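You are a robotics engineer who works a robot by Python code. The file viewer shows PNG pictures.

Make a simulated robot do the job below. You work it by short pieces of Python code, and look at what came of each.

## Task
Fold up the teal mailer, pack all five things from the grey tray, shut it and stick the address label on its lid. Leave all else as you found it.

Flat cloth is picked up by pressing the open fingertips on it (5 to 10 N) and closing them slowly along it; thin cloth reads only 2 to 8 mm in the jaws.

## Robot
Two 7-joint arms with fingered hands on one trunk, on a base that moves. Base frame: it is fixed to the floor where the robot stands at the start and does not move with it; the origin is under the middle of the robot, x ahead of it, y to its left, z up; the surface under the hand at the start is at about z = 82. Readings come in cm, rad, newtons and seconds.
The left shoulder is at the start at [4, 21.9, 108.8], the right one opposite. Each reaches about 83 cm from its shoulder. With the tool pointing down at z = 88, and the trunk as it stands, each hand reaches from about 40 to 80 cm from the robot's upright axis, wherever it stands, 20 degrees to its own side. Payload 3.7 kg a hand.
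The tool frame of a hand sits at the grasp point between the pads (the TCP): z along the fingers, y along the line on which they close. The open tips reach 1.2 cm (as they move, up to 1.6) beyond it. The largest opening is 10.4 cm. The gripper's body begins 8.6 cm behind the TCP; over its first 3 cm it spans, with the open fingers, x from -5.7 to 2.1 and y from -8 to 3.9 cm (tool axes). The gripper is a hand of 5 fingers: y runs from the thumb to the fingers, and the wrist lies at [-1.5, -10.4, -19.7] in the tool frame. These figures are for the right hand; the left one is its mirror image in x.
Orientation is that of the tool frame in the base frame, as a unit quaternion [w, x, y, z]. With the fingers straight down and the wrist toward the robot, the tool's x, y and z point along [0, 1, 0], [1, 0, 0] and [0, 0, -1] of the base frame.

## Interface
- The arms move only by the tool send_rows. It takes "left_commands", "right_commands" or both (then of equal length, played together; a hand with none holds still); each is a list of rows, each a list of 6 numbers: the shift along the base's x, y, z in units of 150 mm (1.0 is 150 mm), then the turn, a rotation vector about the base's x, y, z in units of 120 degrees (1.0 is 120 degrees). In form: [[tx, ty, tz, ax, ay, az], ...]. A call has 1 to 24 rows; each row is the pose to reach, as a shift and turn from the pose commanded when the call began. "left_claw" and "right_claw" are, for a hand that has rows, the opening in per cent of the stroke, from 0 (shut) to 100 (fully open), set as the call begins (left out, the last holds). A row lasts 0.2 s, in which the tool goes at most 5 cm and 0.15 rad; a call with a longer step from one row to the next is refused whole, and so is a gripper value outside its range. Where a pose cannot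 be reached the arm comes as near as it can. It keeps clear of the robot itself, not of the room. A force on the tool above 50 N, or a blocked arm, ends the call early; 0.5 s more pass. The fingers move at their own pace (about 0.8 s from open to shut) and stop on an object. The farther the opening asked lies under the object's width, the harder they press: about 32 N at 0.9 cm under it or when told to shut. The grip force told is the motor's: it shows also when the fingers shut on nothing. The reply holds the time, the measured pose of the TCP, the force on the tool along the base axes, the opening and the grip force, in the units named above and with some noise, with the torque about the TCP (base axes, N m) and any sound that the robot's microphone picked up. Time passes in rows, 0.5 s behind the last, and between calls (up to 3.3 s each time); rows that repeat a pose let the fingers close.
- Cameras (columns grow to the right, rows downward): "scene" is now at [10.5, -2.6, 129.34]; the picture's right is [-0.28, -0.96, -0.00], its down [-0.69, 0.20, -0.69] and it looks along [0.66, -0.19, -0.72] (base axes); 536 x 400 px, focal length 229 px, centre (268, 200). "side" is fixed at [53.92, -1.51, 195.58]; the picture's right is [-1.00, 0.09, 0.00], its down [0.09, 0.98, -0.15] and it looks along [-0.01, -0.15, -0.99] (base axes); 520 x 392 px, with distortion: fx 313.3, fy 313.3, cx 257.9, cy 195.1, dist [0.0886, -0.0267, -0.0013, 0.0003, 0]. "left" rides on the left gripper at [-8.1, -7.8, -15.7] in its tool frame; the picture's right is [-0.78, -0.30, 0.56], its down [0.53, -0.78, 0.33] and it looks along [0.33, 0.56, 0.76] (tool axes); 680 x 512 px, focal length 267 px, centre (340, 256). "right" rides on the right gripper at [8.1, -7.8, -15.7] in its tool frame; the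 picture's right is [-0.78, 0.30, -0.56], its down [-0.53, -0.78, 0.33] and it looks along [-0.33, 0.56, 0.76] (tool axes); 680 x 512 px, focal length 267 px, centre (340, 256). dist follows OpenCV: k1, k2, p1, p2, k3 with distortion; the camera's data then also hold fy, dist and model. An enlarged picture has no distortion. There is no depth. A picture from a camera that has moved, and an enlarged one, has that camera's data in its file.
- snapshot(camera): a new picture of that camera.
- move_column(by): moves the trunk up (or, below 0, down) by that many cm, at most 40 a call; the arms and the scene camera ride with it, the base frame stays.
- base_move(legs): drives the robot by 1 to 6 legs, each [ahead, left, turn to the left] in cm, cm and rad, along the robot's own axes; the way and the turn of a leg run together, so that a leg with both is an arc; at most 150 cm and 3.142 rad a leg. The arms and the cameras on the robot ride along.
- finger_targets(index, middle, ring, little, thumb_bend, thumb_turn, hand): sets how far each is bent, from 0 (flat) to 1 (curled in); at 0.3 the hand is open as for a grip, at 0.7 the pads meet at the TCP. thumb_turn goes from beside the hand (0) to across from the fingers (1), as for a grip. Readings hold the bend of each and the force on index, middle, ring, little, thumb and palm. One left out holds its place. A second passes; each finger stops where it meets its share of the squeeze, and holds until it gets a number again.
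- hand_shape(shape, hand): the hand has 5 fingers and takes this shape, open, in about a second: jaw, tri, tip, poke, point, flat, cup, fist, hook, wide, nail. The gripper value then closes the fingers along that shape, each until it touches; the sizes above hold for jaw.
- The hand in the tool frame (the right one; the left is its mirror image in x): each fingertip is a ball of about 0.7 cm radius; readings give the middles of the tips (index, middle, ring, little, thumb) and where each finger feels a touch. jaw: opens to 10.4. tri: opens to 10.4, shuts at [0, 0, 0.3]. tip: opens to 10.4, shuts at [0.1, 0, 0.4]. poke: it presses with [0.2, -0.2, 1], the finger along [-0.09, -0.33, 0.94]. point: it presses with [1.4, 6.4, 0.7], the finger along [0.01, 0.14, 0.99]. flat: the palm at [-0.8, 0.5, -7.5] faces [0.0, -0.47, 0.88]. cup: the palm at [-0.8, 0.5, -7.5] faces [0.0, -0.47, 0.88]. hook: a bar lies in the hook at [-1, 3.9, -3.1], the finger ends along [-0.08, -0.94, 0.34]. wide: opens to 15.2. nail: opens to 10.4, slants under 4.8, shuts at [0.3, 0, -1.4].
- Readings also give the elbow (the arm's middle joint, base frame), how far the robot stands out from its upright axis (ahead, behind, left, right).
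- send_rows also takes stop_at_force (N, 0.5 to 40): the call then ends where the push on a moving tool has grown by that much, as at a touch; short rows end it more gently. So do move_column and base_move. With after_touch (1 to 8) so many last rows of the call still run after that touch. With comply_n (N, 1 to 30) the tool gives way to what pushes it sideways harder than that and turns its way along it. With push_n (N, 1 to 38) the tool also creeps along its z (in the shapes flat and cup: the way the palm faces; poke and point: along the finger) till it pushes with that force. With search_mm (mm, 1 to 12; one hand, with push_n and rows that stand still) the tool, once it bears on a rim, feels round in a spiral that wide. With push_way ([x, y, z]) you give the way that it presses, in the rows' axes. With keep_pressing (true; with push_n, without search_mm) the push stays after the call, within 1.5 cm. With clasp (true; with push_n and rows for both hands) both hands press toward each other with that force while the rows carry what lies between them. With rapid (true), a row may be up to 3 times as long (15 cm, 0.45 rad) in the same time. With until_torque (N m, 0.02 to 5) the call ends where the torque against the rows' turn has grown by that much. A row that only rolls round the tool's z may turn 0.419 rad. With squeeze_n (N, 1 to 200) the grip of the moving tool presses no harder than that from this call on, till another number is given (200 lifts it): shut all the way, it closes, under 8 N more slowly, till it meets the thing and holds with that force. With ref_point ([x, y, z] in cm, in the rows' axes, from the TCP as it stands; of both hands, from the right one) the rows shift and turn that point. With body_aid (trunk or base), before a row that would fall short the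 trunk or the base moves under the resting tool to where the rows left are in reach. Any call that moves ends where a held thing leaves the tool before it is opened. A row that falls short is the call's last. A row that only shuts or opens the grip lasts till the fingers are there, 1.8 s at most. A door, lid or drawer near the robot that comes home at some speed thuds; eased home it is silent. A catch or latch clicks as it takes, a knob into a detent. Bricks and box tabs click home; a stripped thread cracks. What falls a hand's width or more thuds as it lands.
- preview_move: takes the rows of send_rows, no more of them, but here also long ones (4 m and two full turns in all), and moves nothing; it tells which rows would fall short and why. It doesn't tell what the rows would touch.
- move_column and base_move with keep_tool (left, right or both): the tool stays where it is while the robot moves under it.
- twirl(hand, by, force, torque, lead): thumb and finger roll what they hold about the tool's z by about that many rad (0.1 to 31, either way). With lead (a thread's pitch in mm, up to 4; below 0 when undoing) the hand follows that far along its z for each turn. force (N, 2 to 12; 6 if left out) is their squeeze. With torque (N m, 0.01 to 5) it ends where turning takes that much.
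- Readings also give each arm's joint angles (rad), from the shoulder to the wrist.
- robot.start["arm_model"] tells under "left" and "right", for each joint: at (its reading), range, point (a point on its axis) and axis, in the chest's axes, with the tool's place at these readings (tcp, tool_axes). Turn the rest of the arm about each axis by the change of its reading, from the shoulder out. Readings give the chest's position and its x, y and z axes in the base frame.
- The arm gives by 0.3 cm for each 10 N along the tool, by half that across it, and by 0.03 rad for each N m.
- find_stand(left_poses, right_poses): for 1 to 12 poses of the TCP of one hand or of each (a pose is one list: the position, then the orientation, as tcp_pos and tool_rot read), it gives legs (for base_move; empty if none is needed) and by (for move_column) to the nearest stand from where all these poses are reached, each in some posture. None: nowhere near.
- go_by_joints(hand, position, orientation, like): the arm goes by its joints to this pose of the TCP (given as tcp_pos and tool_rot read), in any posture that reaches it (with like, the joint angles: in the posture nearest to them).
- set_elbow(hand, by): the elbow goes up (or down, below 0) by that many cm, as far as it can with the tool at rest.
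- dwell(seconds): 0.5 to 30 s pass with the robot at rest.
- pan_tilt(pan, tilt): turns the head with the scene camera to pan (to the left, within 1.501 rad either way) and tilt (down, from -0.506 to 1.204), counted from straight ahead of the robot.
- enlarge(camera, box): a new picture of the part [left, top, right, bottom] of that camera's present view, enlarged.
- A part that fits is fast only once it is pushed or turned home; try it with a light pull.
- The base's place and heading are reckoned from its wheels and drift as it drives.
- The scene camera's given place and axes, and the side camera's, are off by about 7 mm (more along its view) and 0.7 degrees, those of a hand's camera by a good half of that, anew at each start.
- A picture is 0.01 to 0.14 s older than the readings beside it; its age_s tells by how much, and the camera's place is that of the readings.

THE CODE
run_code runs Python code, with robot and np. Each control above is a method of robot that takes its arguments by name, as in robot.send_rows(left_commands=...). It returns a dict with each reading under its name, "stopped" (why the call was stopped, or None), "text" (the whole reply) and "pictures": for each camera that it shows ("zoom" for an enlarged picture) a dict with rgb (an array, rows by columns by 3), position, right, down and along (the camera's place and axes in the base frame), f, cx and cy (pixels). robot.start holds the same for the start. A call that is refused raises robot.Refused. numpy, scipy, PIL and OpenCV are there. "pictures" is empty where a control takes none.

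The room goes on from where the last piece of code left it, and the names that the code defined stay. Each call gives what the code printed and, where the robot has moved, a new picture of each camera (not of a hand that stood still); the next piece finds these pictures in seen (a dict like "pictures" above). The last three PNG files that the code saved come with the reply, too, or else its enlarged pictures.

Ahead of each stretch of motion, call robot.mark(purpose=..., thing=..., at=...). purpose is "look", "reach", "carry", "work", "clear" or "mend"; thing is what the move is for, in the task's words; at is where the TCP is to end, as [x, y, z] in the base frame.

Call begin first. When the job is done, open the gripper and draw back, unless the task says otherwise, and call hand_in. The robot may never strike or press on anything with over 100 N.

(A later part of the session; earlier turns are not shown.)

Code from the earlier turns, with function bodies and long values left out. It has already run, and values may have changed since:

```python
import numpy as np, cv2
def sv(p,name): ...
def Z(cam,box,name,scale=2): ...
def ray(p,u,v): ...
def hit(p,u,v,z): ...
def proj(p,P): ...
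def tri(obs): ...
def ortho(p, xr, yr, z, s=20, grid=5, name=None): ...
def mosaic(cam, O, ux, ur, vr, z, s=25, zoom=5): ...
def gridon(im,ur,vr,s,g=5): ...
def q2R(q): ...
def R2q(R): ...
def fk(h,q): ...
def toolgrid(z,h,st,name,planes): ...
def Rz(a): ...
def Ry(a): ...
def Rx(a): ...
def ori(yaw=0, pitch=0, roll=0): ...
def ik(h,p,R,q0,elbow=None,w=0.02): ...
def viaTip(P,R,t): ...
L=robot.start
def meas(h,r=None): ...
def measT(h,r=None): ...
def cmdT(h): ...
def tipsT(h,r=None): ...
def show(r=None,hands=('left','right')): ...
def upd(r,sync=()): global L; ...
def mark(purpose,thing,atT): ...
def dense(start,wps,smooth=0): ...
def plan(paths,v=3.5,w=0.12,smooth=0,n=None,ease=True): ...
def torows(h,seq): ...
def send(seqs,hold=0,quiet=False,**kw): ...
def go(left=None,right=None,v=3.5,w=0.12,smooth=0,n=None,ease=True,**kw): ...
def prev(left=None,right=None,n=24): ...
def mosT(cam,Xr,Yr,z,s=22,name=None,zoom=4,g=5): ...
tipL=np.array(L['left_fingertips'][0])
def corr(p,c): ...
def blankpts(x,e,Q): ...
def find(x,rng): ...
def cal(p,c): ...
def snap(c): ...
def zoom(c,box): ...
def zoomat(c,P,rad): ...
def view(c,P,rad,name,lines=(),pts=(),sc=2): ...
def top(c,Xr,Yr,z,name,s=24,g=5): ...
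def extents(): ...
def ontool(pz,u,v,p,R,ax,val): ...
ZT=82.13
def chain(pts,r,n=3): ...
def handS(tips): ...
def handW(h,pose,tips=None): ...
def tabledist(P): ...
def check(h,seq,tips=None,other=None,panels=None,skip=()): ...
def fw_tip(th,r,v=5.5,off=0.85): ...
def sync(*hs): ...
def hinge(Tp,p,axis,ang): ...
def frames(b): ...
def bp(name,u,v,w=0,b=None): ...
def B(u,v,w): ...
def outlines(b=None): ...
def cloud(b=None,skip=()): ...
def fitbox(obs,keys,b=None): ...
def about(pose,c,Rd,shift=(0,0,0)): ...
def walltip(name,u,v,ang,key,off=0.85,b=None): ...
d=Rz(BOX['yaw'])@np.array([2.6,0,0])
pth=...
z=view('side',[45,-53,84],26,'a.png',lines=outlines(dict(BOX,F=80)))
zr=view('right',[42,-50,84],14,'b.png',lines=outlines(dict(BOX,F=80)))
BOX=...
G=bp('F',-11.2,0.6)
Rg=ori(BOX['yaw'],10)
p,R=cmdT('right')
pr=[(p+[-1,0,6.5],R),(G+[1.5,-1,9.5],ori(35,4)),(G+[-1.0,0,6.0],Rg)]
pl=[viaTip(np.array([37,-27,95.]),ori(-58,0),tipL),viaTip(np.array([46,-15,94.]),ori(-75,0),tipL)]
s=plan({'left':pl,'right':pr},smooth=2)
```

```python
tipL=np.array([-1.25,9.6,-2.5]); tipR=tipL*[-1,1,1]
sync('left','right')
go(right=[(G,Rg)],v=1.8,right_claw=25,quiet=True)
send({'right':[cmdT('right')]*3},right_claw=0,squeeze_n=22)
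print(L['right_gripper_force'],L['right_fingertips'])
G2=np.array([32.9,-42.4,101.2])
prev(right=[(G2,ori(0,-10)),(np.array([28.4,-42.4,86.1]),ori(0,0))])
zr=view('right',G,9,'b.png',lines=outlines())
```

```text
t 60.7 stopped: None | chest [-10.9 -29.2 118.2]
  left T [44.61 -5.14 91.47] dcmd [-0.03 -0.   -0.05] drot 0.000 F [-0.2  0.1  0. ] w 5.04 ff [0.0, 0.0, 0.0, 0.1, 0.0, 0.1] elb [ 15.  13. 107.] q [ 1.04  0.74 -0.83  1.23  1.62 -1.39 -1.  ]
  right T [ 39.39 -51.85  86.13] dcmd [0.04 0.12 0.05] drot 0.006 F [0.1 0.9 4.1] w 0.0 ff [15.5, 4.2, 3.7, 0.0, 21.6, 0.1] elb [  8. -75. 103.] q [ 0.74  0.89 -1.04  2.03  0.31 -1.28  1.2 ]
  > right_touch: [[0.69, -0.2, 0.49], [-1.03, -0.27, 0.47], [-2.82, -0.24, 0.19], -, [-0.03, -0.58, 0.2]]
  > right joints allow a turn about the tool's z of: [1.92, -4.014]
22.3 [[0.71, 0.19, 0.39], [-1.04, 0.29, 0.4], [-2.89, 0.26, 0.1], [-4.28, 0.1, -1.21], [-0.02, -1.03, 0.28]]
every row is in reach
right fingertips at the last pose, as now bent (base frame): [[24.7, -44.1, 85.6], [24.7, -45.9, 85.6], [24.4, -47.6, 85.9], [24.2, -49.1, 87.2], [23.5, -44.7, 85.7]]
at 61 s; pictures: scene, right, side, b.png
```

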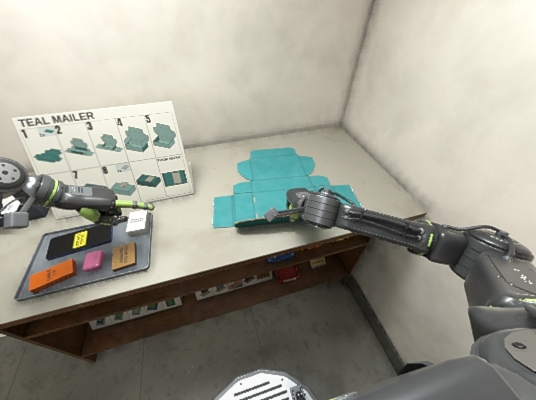

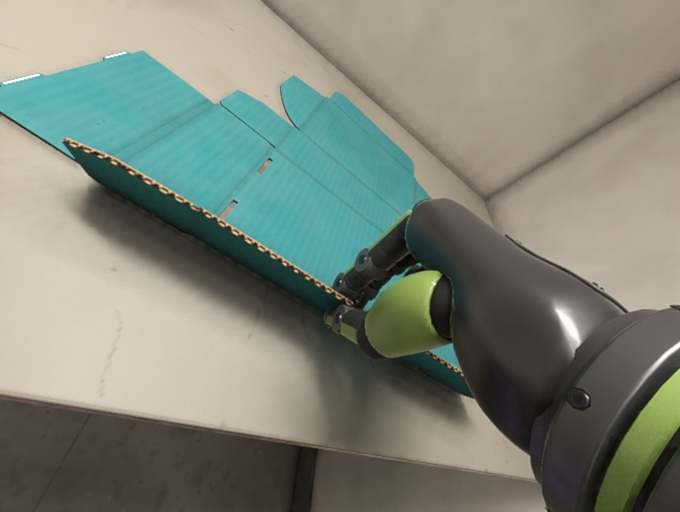

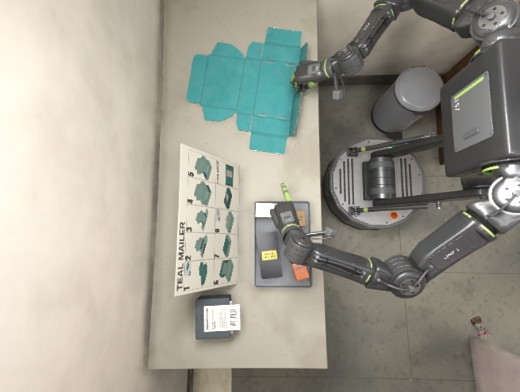

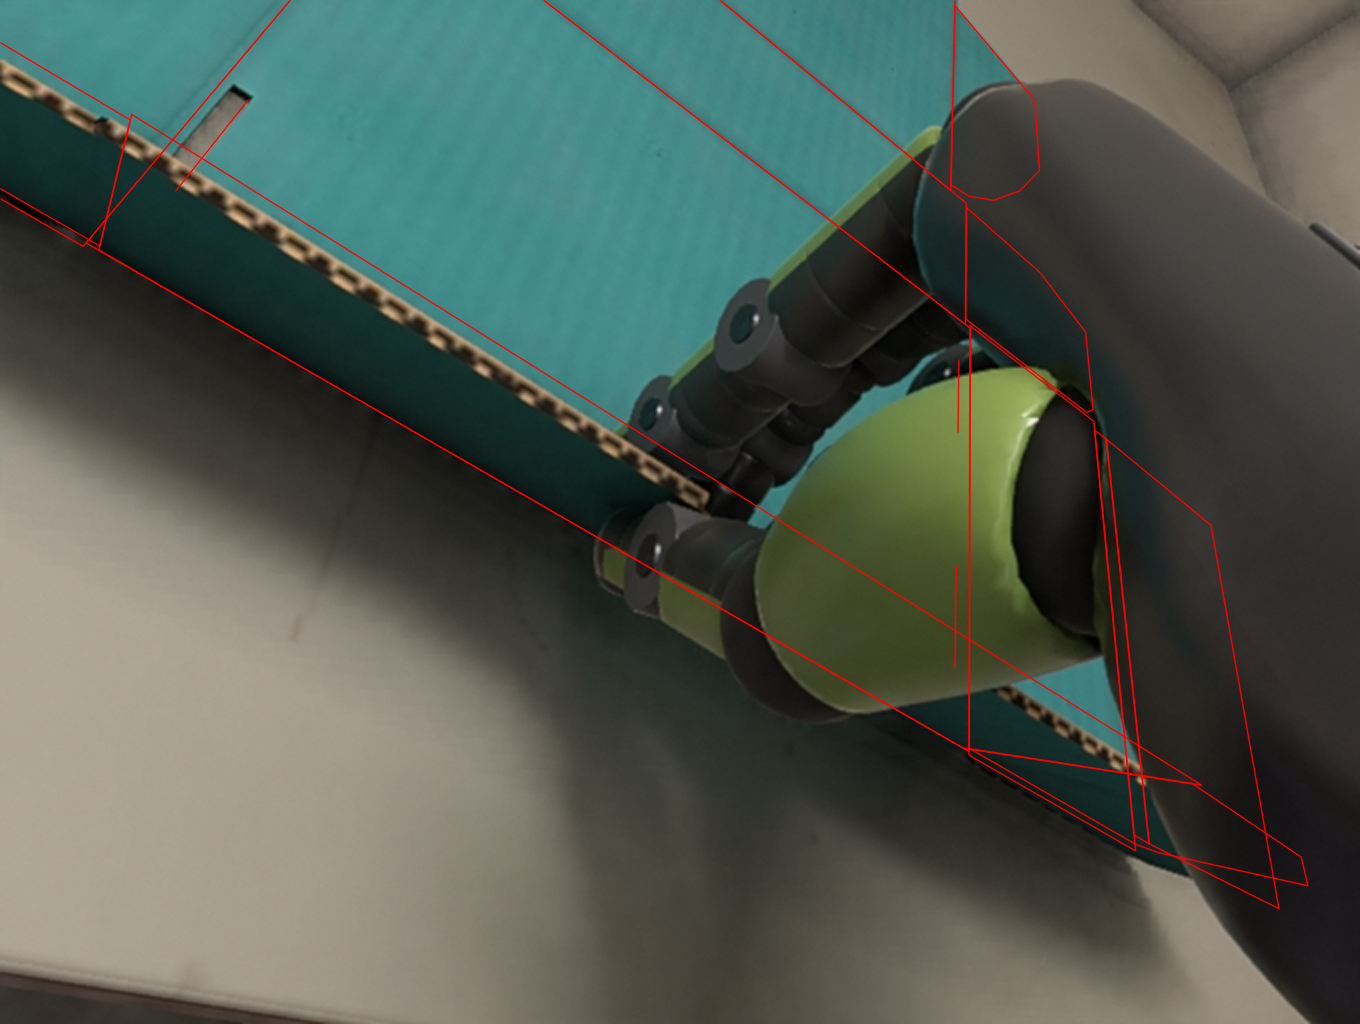

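```python
mark('carry','teal mailer',G2)
go(right=[(G+[-2.5,3,3.5],ori(-3,6)),(G2,ori(1,-11))],v=2.5,smooth=2)
z=view('side',[48,-43,90],32,'a.png')
zl=view('left',[48,-38,88],22,'b.png')
```

```text
t 62.9 stopped: None | chest [-10.8 -29.2 118.1]
  left T [44.61 -4.97 91.42] dcmd [-0.03  0.17 -0.1 ] drot 0.002 F [-0.6  0.   0.6] w 5.04 ff [0.0, 0.0, 0.1, 0.1, 0.0, 0.0] elb [ 15.  13. 107.] q [ 1.03  0.74 -0.83  1.23  1.62 -1.39 -1.  ]
  right T [ 32.82 -42.23 101.03] dcmd [-0.08  0.17 -0.17] drot 0.008 F [-0.   1.1 -0.4] w 0.0 ff [13.2, 3.9, 1.4, 0.0, 18.3, 0.0] elb [ 18. -69. 110.] q [ 1.23  0.65 -1.    2.07  1.04 -1.85  1.14]
  > right_touch: [[0.54, 0.02, 0.54], [-0.97, -0.28, 0.31], [-2.7, -0.61, 0.03], -, [0.0, -0.42, 0.23]]
  > right joints allow a turn about the tool's z of: [2.443, -3.665]
at 63 s; pictures: scene, right, side, a.png, b.png
```

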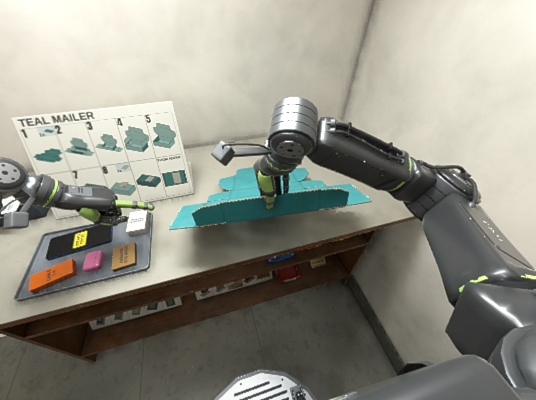

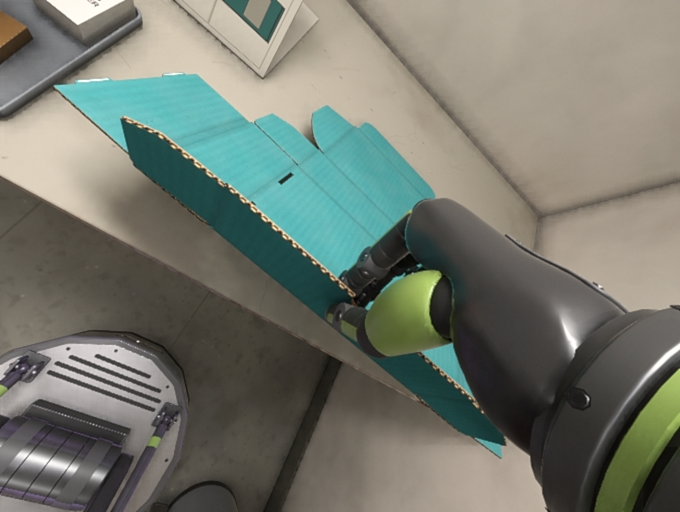

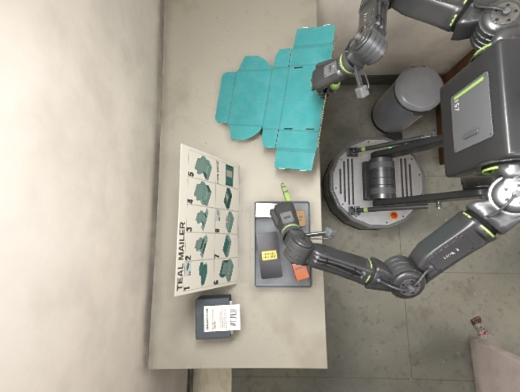

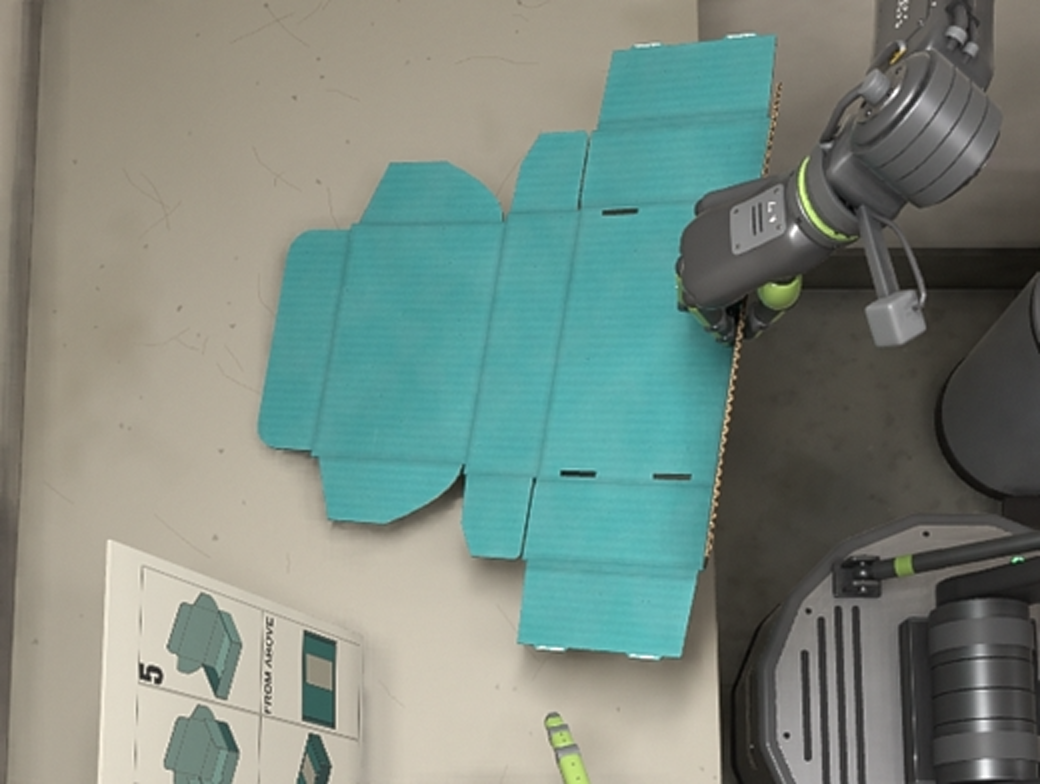

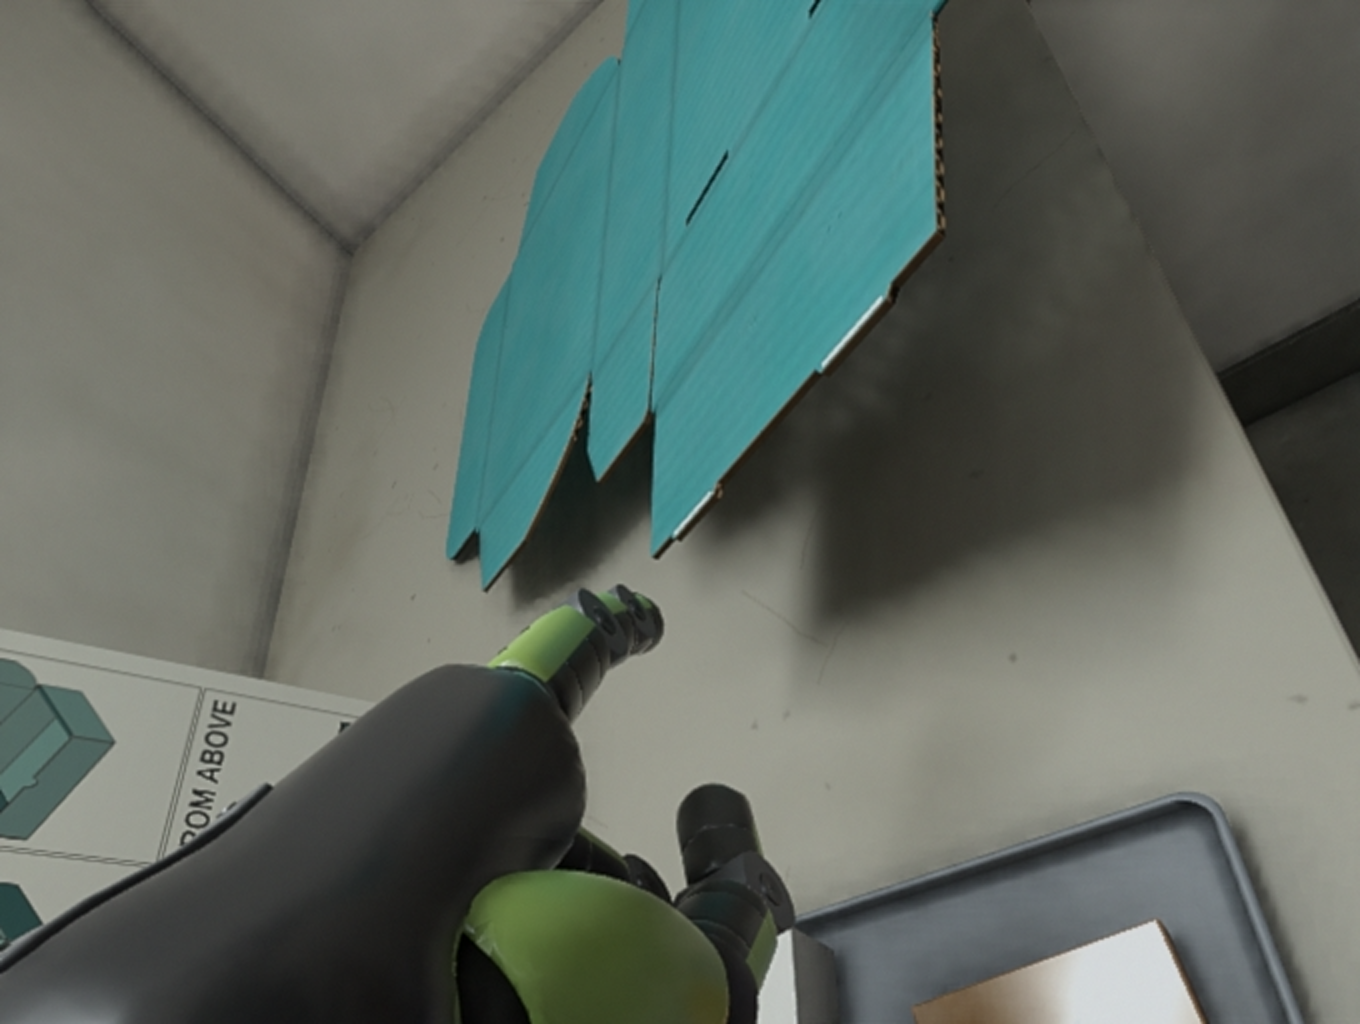

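```python
def frames(b):
    T=np.eye(4);T[:3,:3]=Rz(b['yaw'])@Ry(b.get('pitch',0))@Rx(b.get('roll',0));T[:3,3]=[b['X'],b['Y'],ZT+0.09+b.get('Z',0)]
    F={'base':T}
    F['F']=hinge(T,[-7.16,0,0],[0,1,0],b['F']); F['B']=hinge(T,[7.16,0,0],[0,-1,0],b['B'])
    F['lid']=hinge(F['B'],[13.46,0,0],[0,-1,0],b['lid']); F['tuck']=hinge(F['lid'],[27.44,0,0],[0,-1,0],b['tuck'])
    for s,n in ((1,'L'),(-1,'R')):
        F['eF'+n]=hinge(F['F'],[0,11.05*s,0],[s,0,0],b['eF'+n]); F['eB'+n]=hinge(F['B'],[0,11.05*s,0],[s,0,0],b['eB'+n])
        F['d'+n]=hinge(F['lid'],[0,10.2*s,0],[s,0,0],b['d'+n])
        F['s'+n]=hinge(T,[0,11.28*s,0],[s,0,0],b['s'+n]); F['t'+n]=hinge(F['s'+n],[0,17.72*s,0],[s,0,0],b['t'+n]); F['i'+n]=hinge(F['t'+n],[0,18.36*s,0],[s,0,0],b['i'+n])
    return F
BOX.update(X=41,Y=-44,Z=11.,pitch=25.,roll=0.,B=5.,lid=5.,tuck=3.)
ob=[(z,578,473,'base',3.78,10.66),(z,672,477,'base',-3.78,10.66),(z,620,212,'base',3.78,-10.66),(z,518,643,'iL',6.54,24.4),(z,682,657,'iL',-6.54,24.4),(z,612,51,'iR',6.54,-24.4),(z,328,519,'dL',24.8,15.58),(z,391,163,'dR',24.8,-15.58),(z,464,466,'B',13.46,10.6),(z,506,220,'B',13.46,-10.6),
    (zl,707,187,'base',3.78,10.66),(zl,655,556,'iL',6.54,24.4),(zl,942,233,'iL',-6.54,24.4),(zl,486,589,'dL',24.8,15.58),(zl,598,480,'eBL',11.64,17.75),(zl,591,378,'B',13.46,10.6),(zl,478,530,'lid',27.44,10.0)]
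BL=fitbox(ob,['X','Y','Z','yaw','pitch','roll','B','lid','sL','sR'])
for n,u,v in (('B',7.16,10),('B',13.46,10),('eBL',11.6,17.75),('iL',6.5,24.4),('tuck',33,0),('F',-7.16,0),('dL',19.6,15.6)): print(n,u,v,bp(n,u,v,0,BL).round(1))
print(np.linalg.inv(frames(BL)['F'])@np.r_[measT('right')[0],1])
```

```text
{'X': 38.66, 'Y': -44.46, 'Z': 12.18, 'yaw': -10.85, 'pitch': 22.75, 'roll': -4.35, 'B': 0.88, 'lid': 2.33, 'sL': -0.72, 'sR': 0.86} res [0.01 0.07 0.05 0.05 0.09 0.03 0.05 0.13 0.16 0.15 0.03 0.02 0.04 0.13
 0.04 0.19 0.07]
B 7.16 10 [ 46.7 -35.9  90.9]
B 13.46 10 [ 52.5 -37.   88.6]
eBL 11.6 17.75 [ 52.  -29.   88.7]
iL 6.5 24.4 [ 48.4 -21.6  90. ]
tuck 33 0 [ 69.1 -50.2  83. ]
F -7.16 0 [ 32.2 -43.2  97.2]
dL 19.6 15.6 [ 59.1 -32.5  86.1]
[-11.12045681   0.81031654   0.0978128    1.        ]
at 63 s; pictures: none, as the robot has not moved
```

```python
mark('reach','back wall of the teal mailer',[48.5,-25,82])
sync('left')
pl=[viaTip(np.array([49.5,-19,88.5]),ori(-80,0),tipL),viaTip(np.array([49.8,-23,85.6]),ori(-83,0),tipL)]
pr=[(np.array([32.7,-44.2,101.2]),ori(11,-11))]
check('left',pl,other=pr,panels=cloud(dict(BL,yaw=0,roll=0,Y=-44.6)))
go(left=pl,right=pr,v=2.5,w=0.05,smooth=1)
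z=view('side',[48,-43,90],32,'a.png')
zl=view('left',[48,-38,88],22,'b.png')
```

```text
0 table 5.6 index | other 30.4 index/index | 4.6 index/iL, 7.3 index/eBL, 7.9 body/iL
1 table 2.7 index | other 28.9 index/index | 4.4 index/iL, 4.8 body/iL, 4.9 index/eBL
t 65.5 stopped: None | chest [-10.7 -29.4 118.5]
  left T [ 50.1  -13.44  83.14] dcmd [ 0.23 -0.12  0.04] drot 0.009 F [-0.6 -0.1 -0.8] w 5.04 ff [0.0, 0.0, 0.1, 0.0, 0.0, 0.0] elb [ 21.   1. 106.] q [ 1.11  0.34 -0.9   0.66  1.54 -1.33 -1.34]
  right T [ 32.76 -44.12 101.08] dcmd [ 0.06  0.08 -0.12] drot 0.008 F [-0.2 -0.  -0.7] w 0.0 ff [14.0, 3.9, 3.4, 0.1, 21.2, 0.0] elb [ 16. -72. 112.] q [ 1.24  0.76 -1.03  2.09  1.12 -1.71  0.95]
  > right_touch: [[0.74, 0.0, 0.43], [-1.15, -0.27, 0.41], [-2.87, -0.37, -0.04], -, [-0.01, -0.37, 0.19]]
  > left joints allow a turn about the tool's z of: [0.175, -3.142]
  > right joints allow a turn about the tool's z of: [2.618, -3.491]
at 66 s; pictures: scene, right, left, side, a.png, b.png
```

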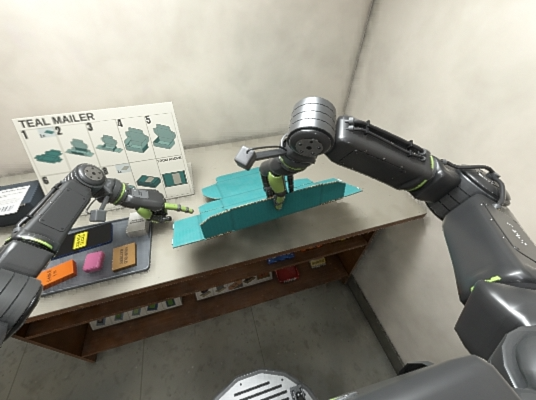

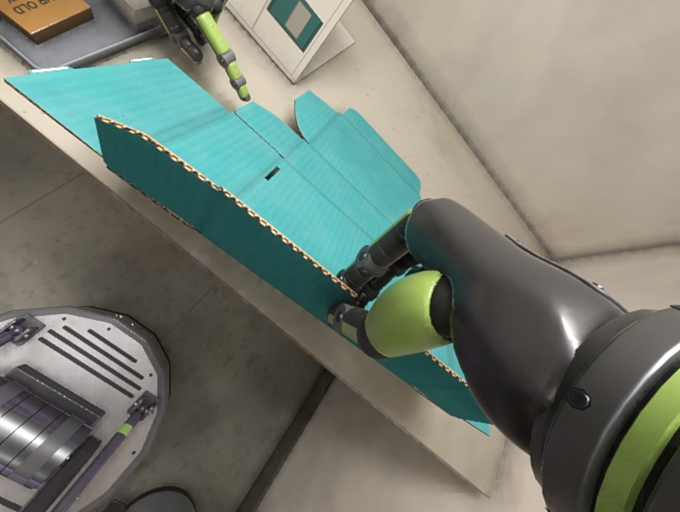

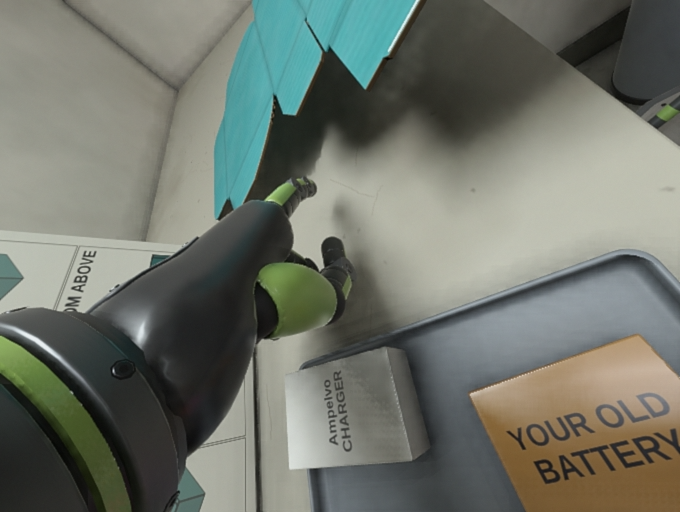

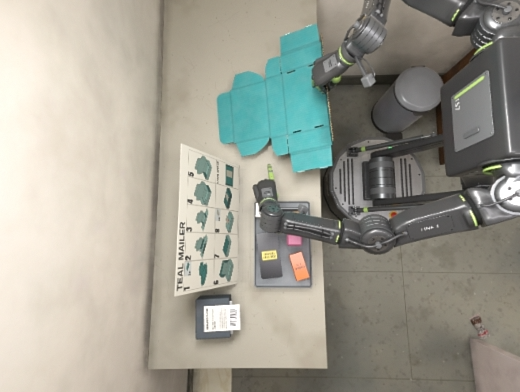

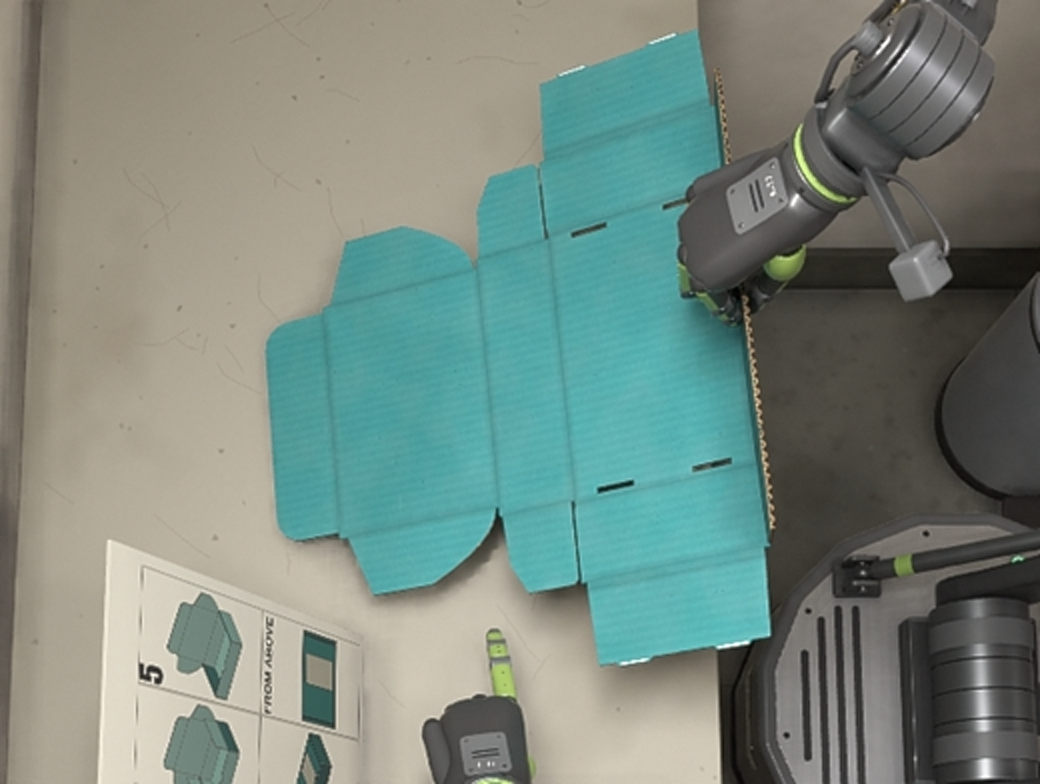

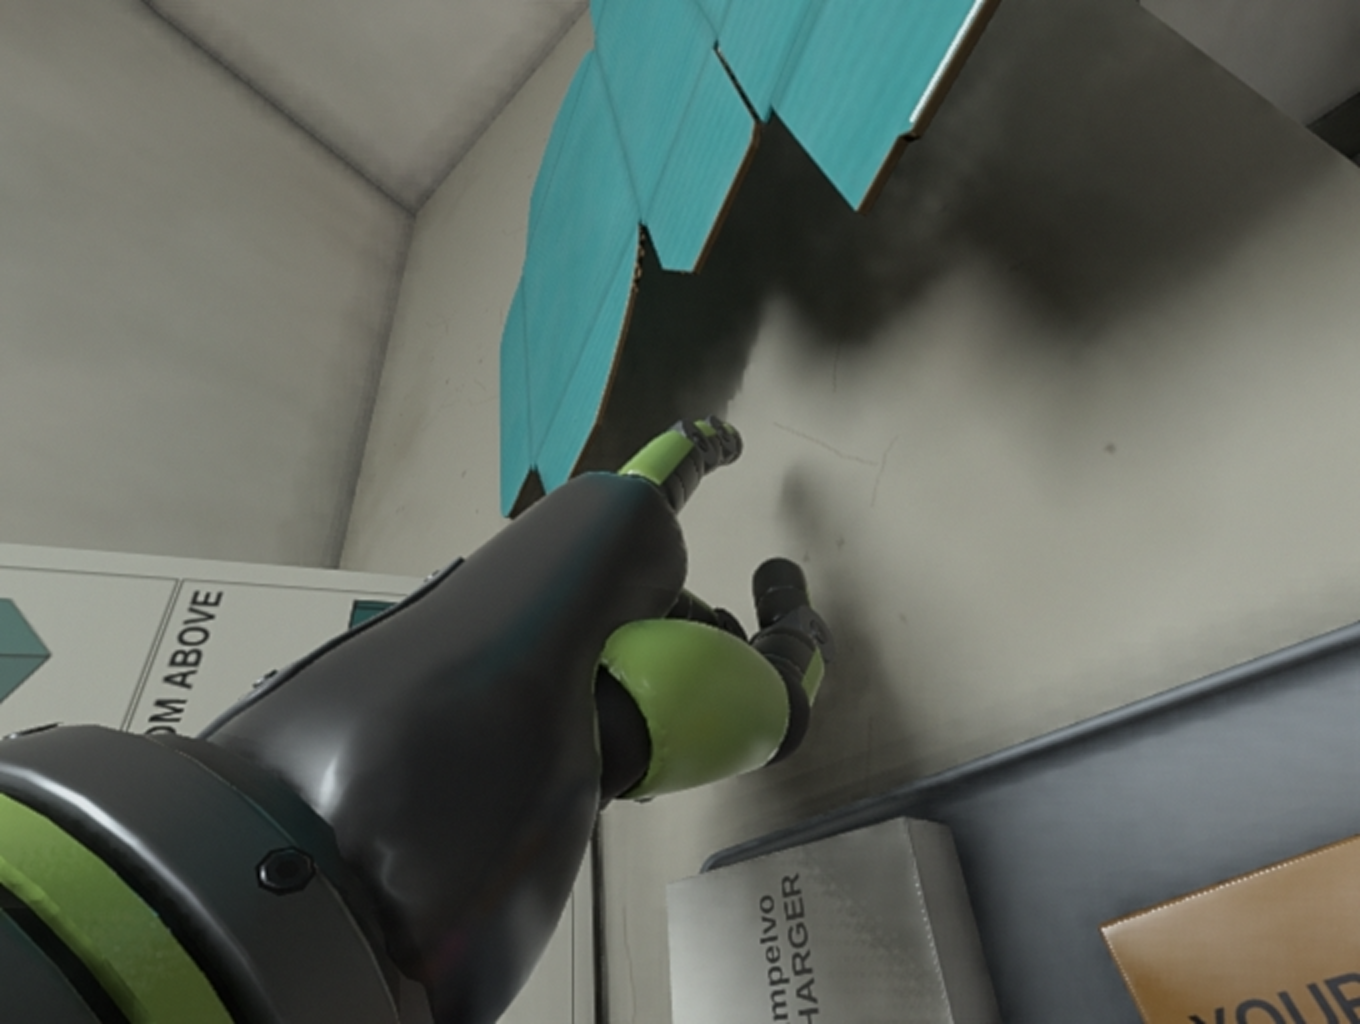

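```python
ob=[(z,615,486,'base',3.78,10.66),(z,712,465,'base',-3.78,10.66),(z,589,231,'base',3.78,-10.66),(z,600,664,'iL',6.54,24.4),(z,771,636,'iL',-6.54,24.4),(z,541,85,'iR',6.54,-24.4),(z,374,594,'dL',24.8,15.58),(z,346,241,'dR',24.8,-15.58),(z,498,510,'B',13.46,10.6),(z,476,266,'B',13.46,-10.6),
    (zl,858,210,'iL',6.54,24.4),(zl,695,271,'eBL',11.64,17.75),(zl,643,224,'B',13.46,10.6),(zl,534,468,'lid',27.44,10.0),(zl,510,517,'tuck',31.2,9.75)]
BL=fitbox(ob,['X','Y','Z','yaw','pitch','roll','B','lid'],BL)
for n,u,v in (('B',7.16,10),('B',13.46,10),('eBL',11.6,17.75),('iL',6.5,24.4),('tuck',33,0),('F',-7.16,0),('dL',19.6,15.6)): print(n,u,v,bp(n,u,v,0,BL).round(1))
```

```text
{'X': 38.33, 'Y': -44.36, 'Z': 11.79, 'yaw': 5.07, 'pitch': 22.57, 'roll': 0.27, 'B': -0.19, 'lid': 2.77} res [0.06 0.02 0.04 0.02 0.03 0.13 0.01 0.19 0.1  0.12 0.1  0.13 0.03 0.06
 0.24]
B 7.16 10 [ 44.1 -33.8  91.3]
B 13.46 10 [ 49.8 -33.3  88.9]
eBL 11.6 17.75 [ 47.5 -25.7  89.6]
iL 6.5 24.4 [ 42.1 -19.5  91.5]
tuck 33 0 [ 69.1 -41.6  82.4]
F -7.16 0 [ 31.7 -44.9  96.8]
dL 19.6 15.6 [ 55.1 -27.2  86.8]
at 66 s; pictures: none, as the robot has not moved
```

```python
mark('reach','back wall of the teal mailer',[51,-22.7,81.3])
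sync('left')
pl=[viaTip(np.array([51.2,-27,84.4]),ori(-81,0),tipL),viaTip(np.array([51.4,-32.6,83.8]),ori(-80,0),tipL)]
pr=[(np.array([32.7,-41.4,101.2]),ori(5,-11))]
check('left',pl,other=pr,panels=cloud(dict(BL,yaw=0,roll=0,Y=-42)))
go(left=pl,right=pr,v=2.0,w=0.05,smooth=1)
z=view('side',[45,-42,90],32,'a.png',lines=outlines(dict(BL,yaw=0,roll=0,Y=-42,X=38.4)))
zl=view('left',[51,-33,85],12,'b.png')
```

```text
0 table 1.5 index | other 26.0 index/index | 1.5 index/eBL, 3.0 body/eBL, 3.2 index/dL
1 table 0.9 index | other 22.6 body/index | -0.8 body/eBL, -0.5 index/eBL, 0.9 index/dL
t 67.2 stopped: None | chest [-10.8 -29.3 118.2]
  left T [ 50.85 -22.83  81.13] dcmd [-0.12  0.1  -0.17] drot 0.004 F [2.1 2.3 0.2] w 5.07 ff [2.6, 0.0, 0.0, 0.0, 0.0, 0.6] elb [ 22.  -5. 106.] q [ 1.12  0.14 -0.92  0.56  1.47 -1.2  -1.24]
  right T [ 32.69 -41.53 100.96] dcmd [-0.01 -0.13 -0.24] drot 0.008 F [-2.5 -1.2  0.6] w 0.0 ff [14.0, 3.5, 2.8, 0.0, 22.7, 0.0] elb [ 18. -70. 112.] q [ 1.29  0.66 -1.08  2.07  1.09 -1.78  1.12]
  > left_touch: [[-1.81, 3.63, -7.83], -, -, -, -]
  > right_touch: [[0.82, 0.03, 0.44], [-0.98, -0.3, 0.31], [-2.67, -0.54, -0.05], -, [-0.07, -0.35, 0.28]]
  > left joints allow a turn about the tool's z of: [0.0, -2.618]
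  > right joints allow a turn about the tool's z of: [2.443, -3.665]
at 67 s; pictures: scene, right, left, side, a.png, b.png
```

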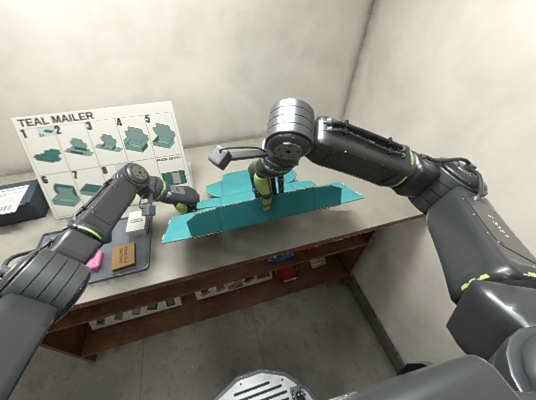

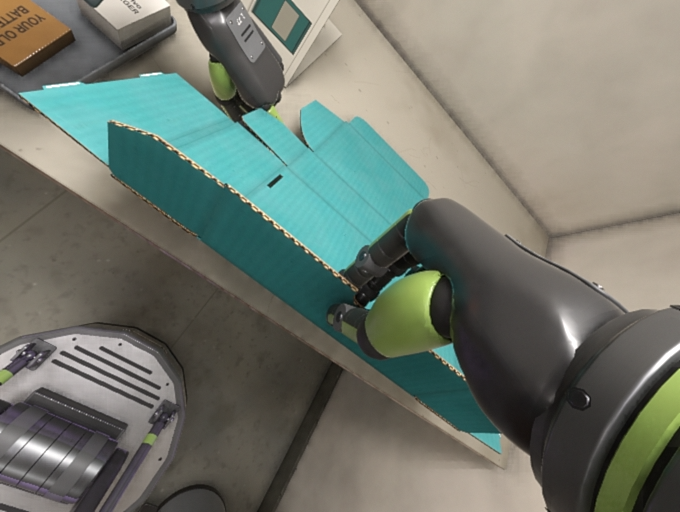

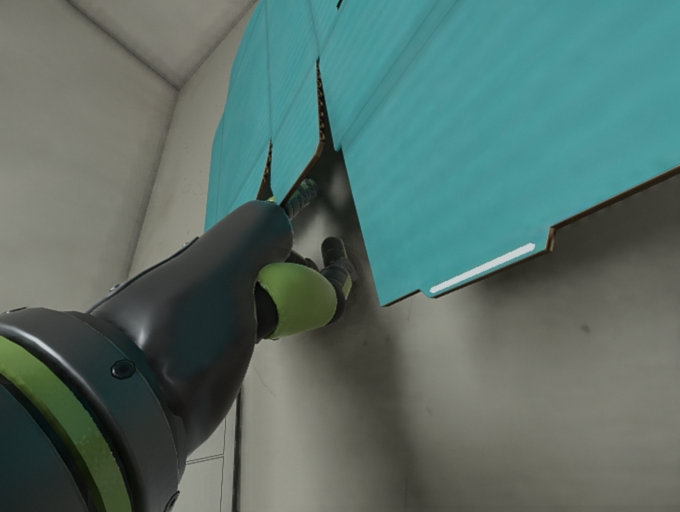

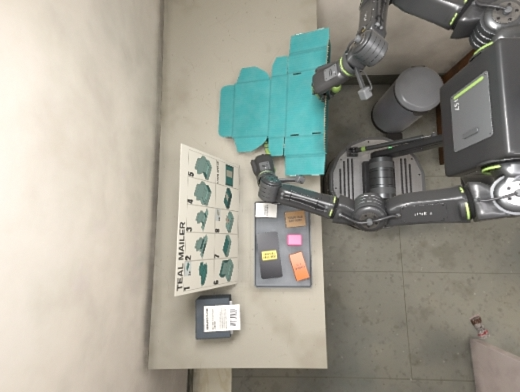

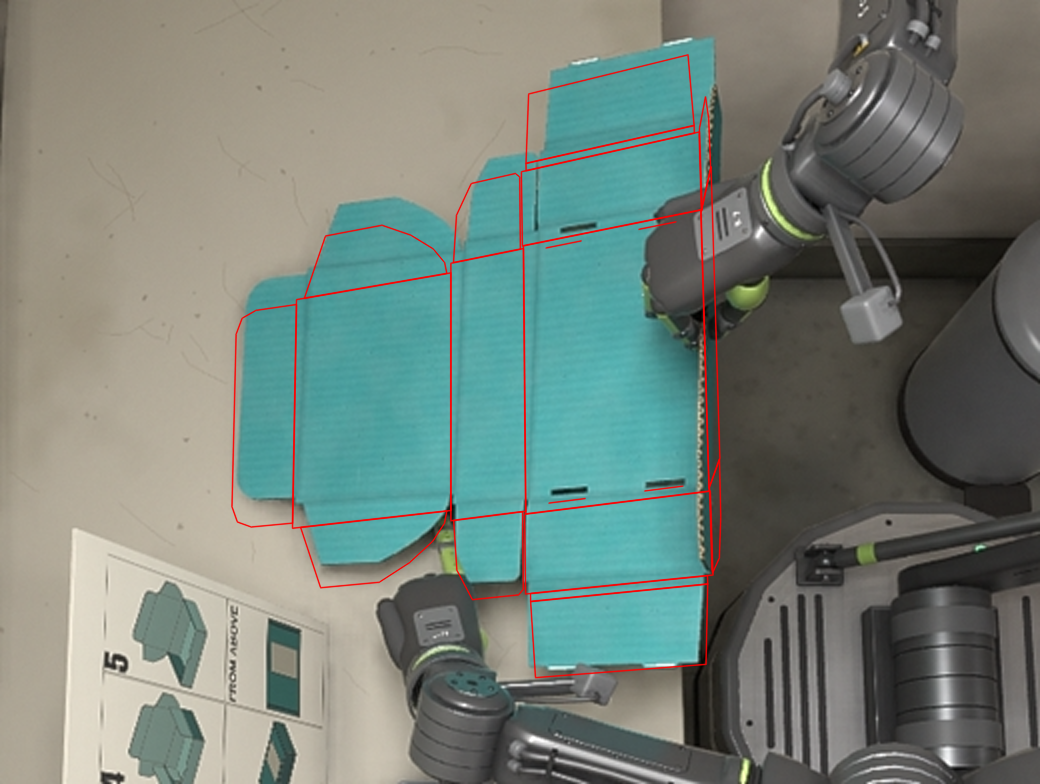

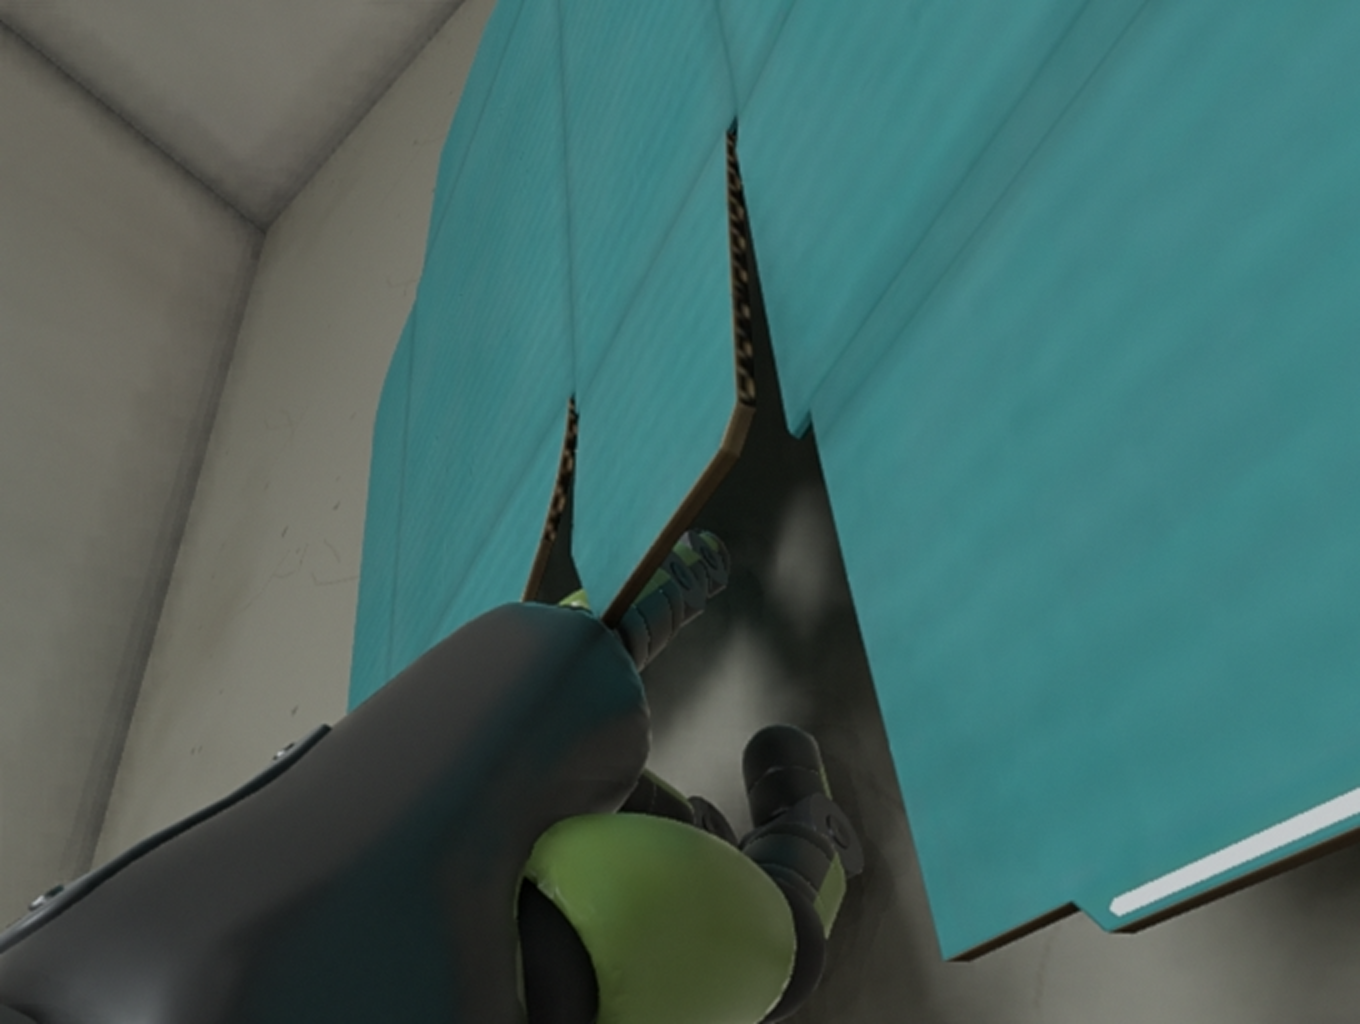

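```python
mark('carry','teal mailer',[28.2,-41,86.1])
pr=[(np.array([30.4,-41.1,98.5]),ori(5,-10)),(np.array([28.8,-40.9,93]),ori(5,-5)),(np.array([28.2,-40.8,86.1]),ori(5,2))]
prev(right=pr)
go(right=pr,v=2.2,smooth=1.5)
z=view('side',[42,-42,85],30,'a.png',lines=outlines(dict(BOX,X=36.6,Y=-42,yaw=0,Z=0,pitch=0,B=25,lid=0,tuck=0)))
zl=view('left',[46,-35,85],18,'b.png')
zr=view('right',[40,-33,84],18,'c.png')
```

```text
every row is in reach
right fingertips at the last pose, as now bent (base frame): [[24.8, -42.6, 85.6], [24.6, -44.3, 85.6], [24.4, -46.0, 86.0], [24.5, -47.5, 87.2], [23.5, -43.2, 85.8]]
t 68.4 stopped: stopped in row 4 (left hand): the held thing left the tool; the commanded pose is now the measured one | chest [-10.8 -29.3 118.2]
  left T [ 50.83 -22.87  81.13] dcmd [-0.13  0.06 -0.17] drot 0.005 F [-0.2 -0.5 -0.5] w 4.72 ff [0.0, 0.0, 0.0, 0.0, 0.0, 0.1] elb [ 22.  -5. 105.] q [ 1.12  0.14 -0.92  0.57  1.46 -1.2  -1.23]
  right T [ 30.81 -41.18  98.6 ] dcmd [0. 0. 0.] drot 0.000 F [-0.1  0.6 -0.7] w 0.0 ff [14.9, 3.6, 2.9, 0.0, 21.4, 0.0] elb [ 17. -70. 110.] q [ 1.22  0.69 -1.1   2.16  1.02 -1.76  1.18]
  > right_touch: [[0.67, 0.02, 0.37], [-1.01, -0.25, 0.38], [-2.77, -0.51, -0.06], -, [0.02, -0.41, 0.23]]
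  > right joints allow a turn about the tool's z of: [2.269, -3.84]
  > stopped in row 4 (left hand): the held thing left the tool; the commanded pose is now the measured one
at 68 s; pictures: scene, right, left, side, a.png, b.png, c.png
```

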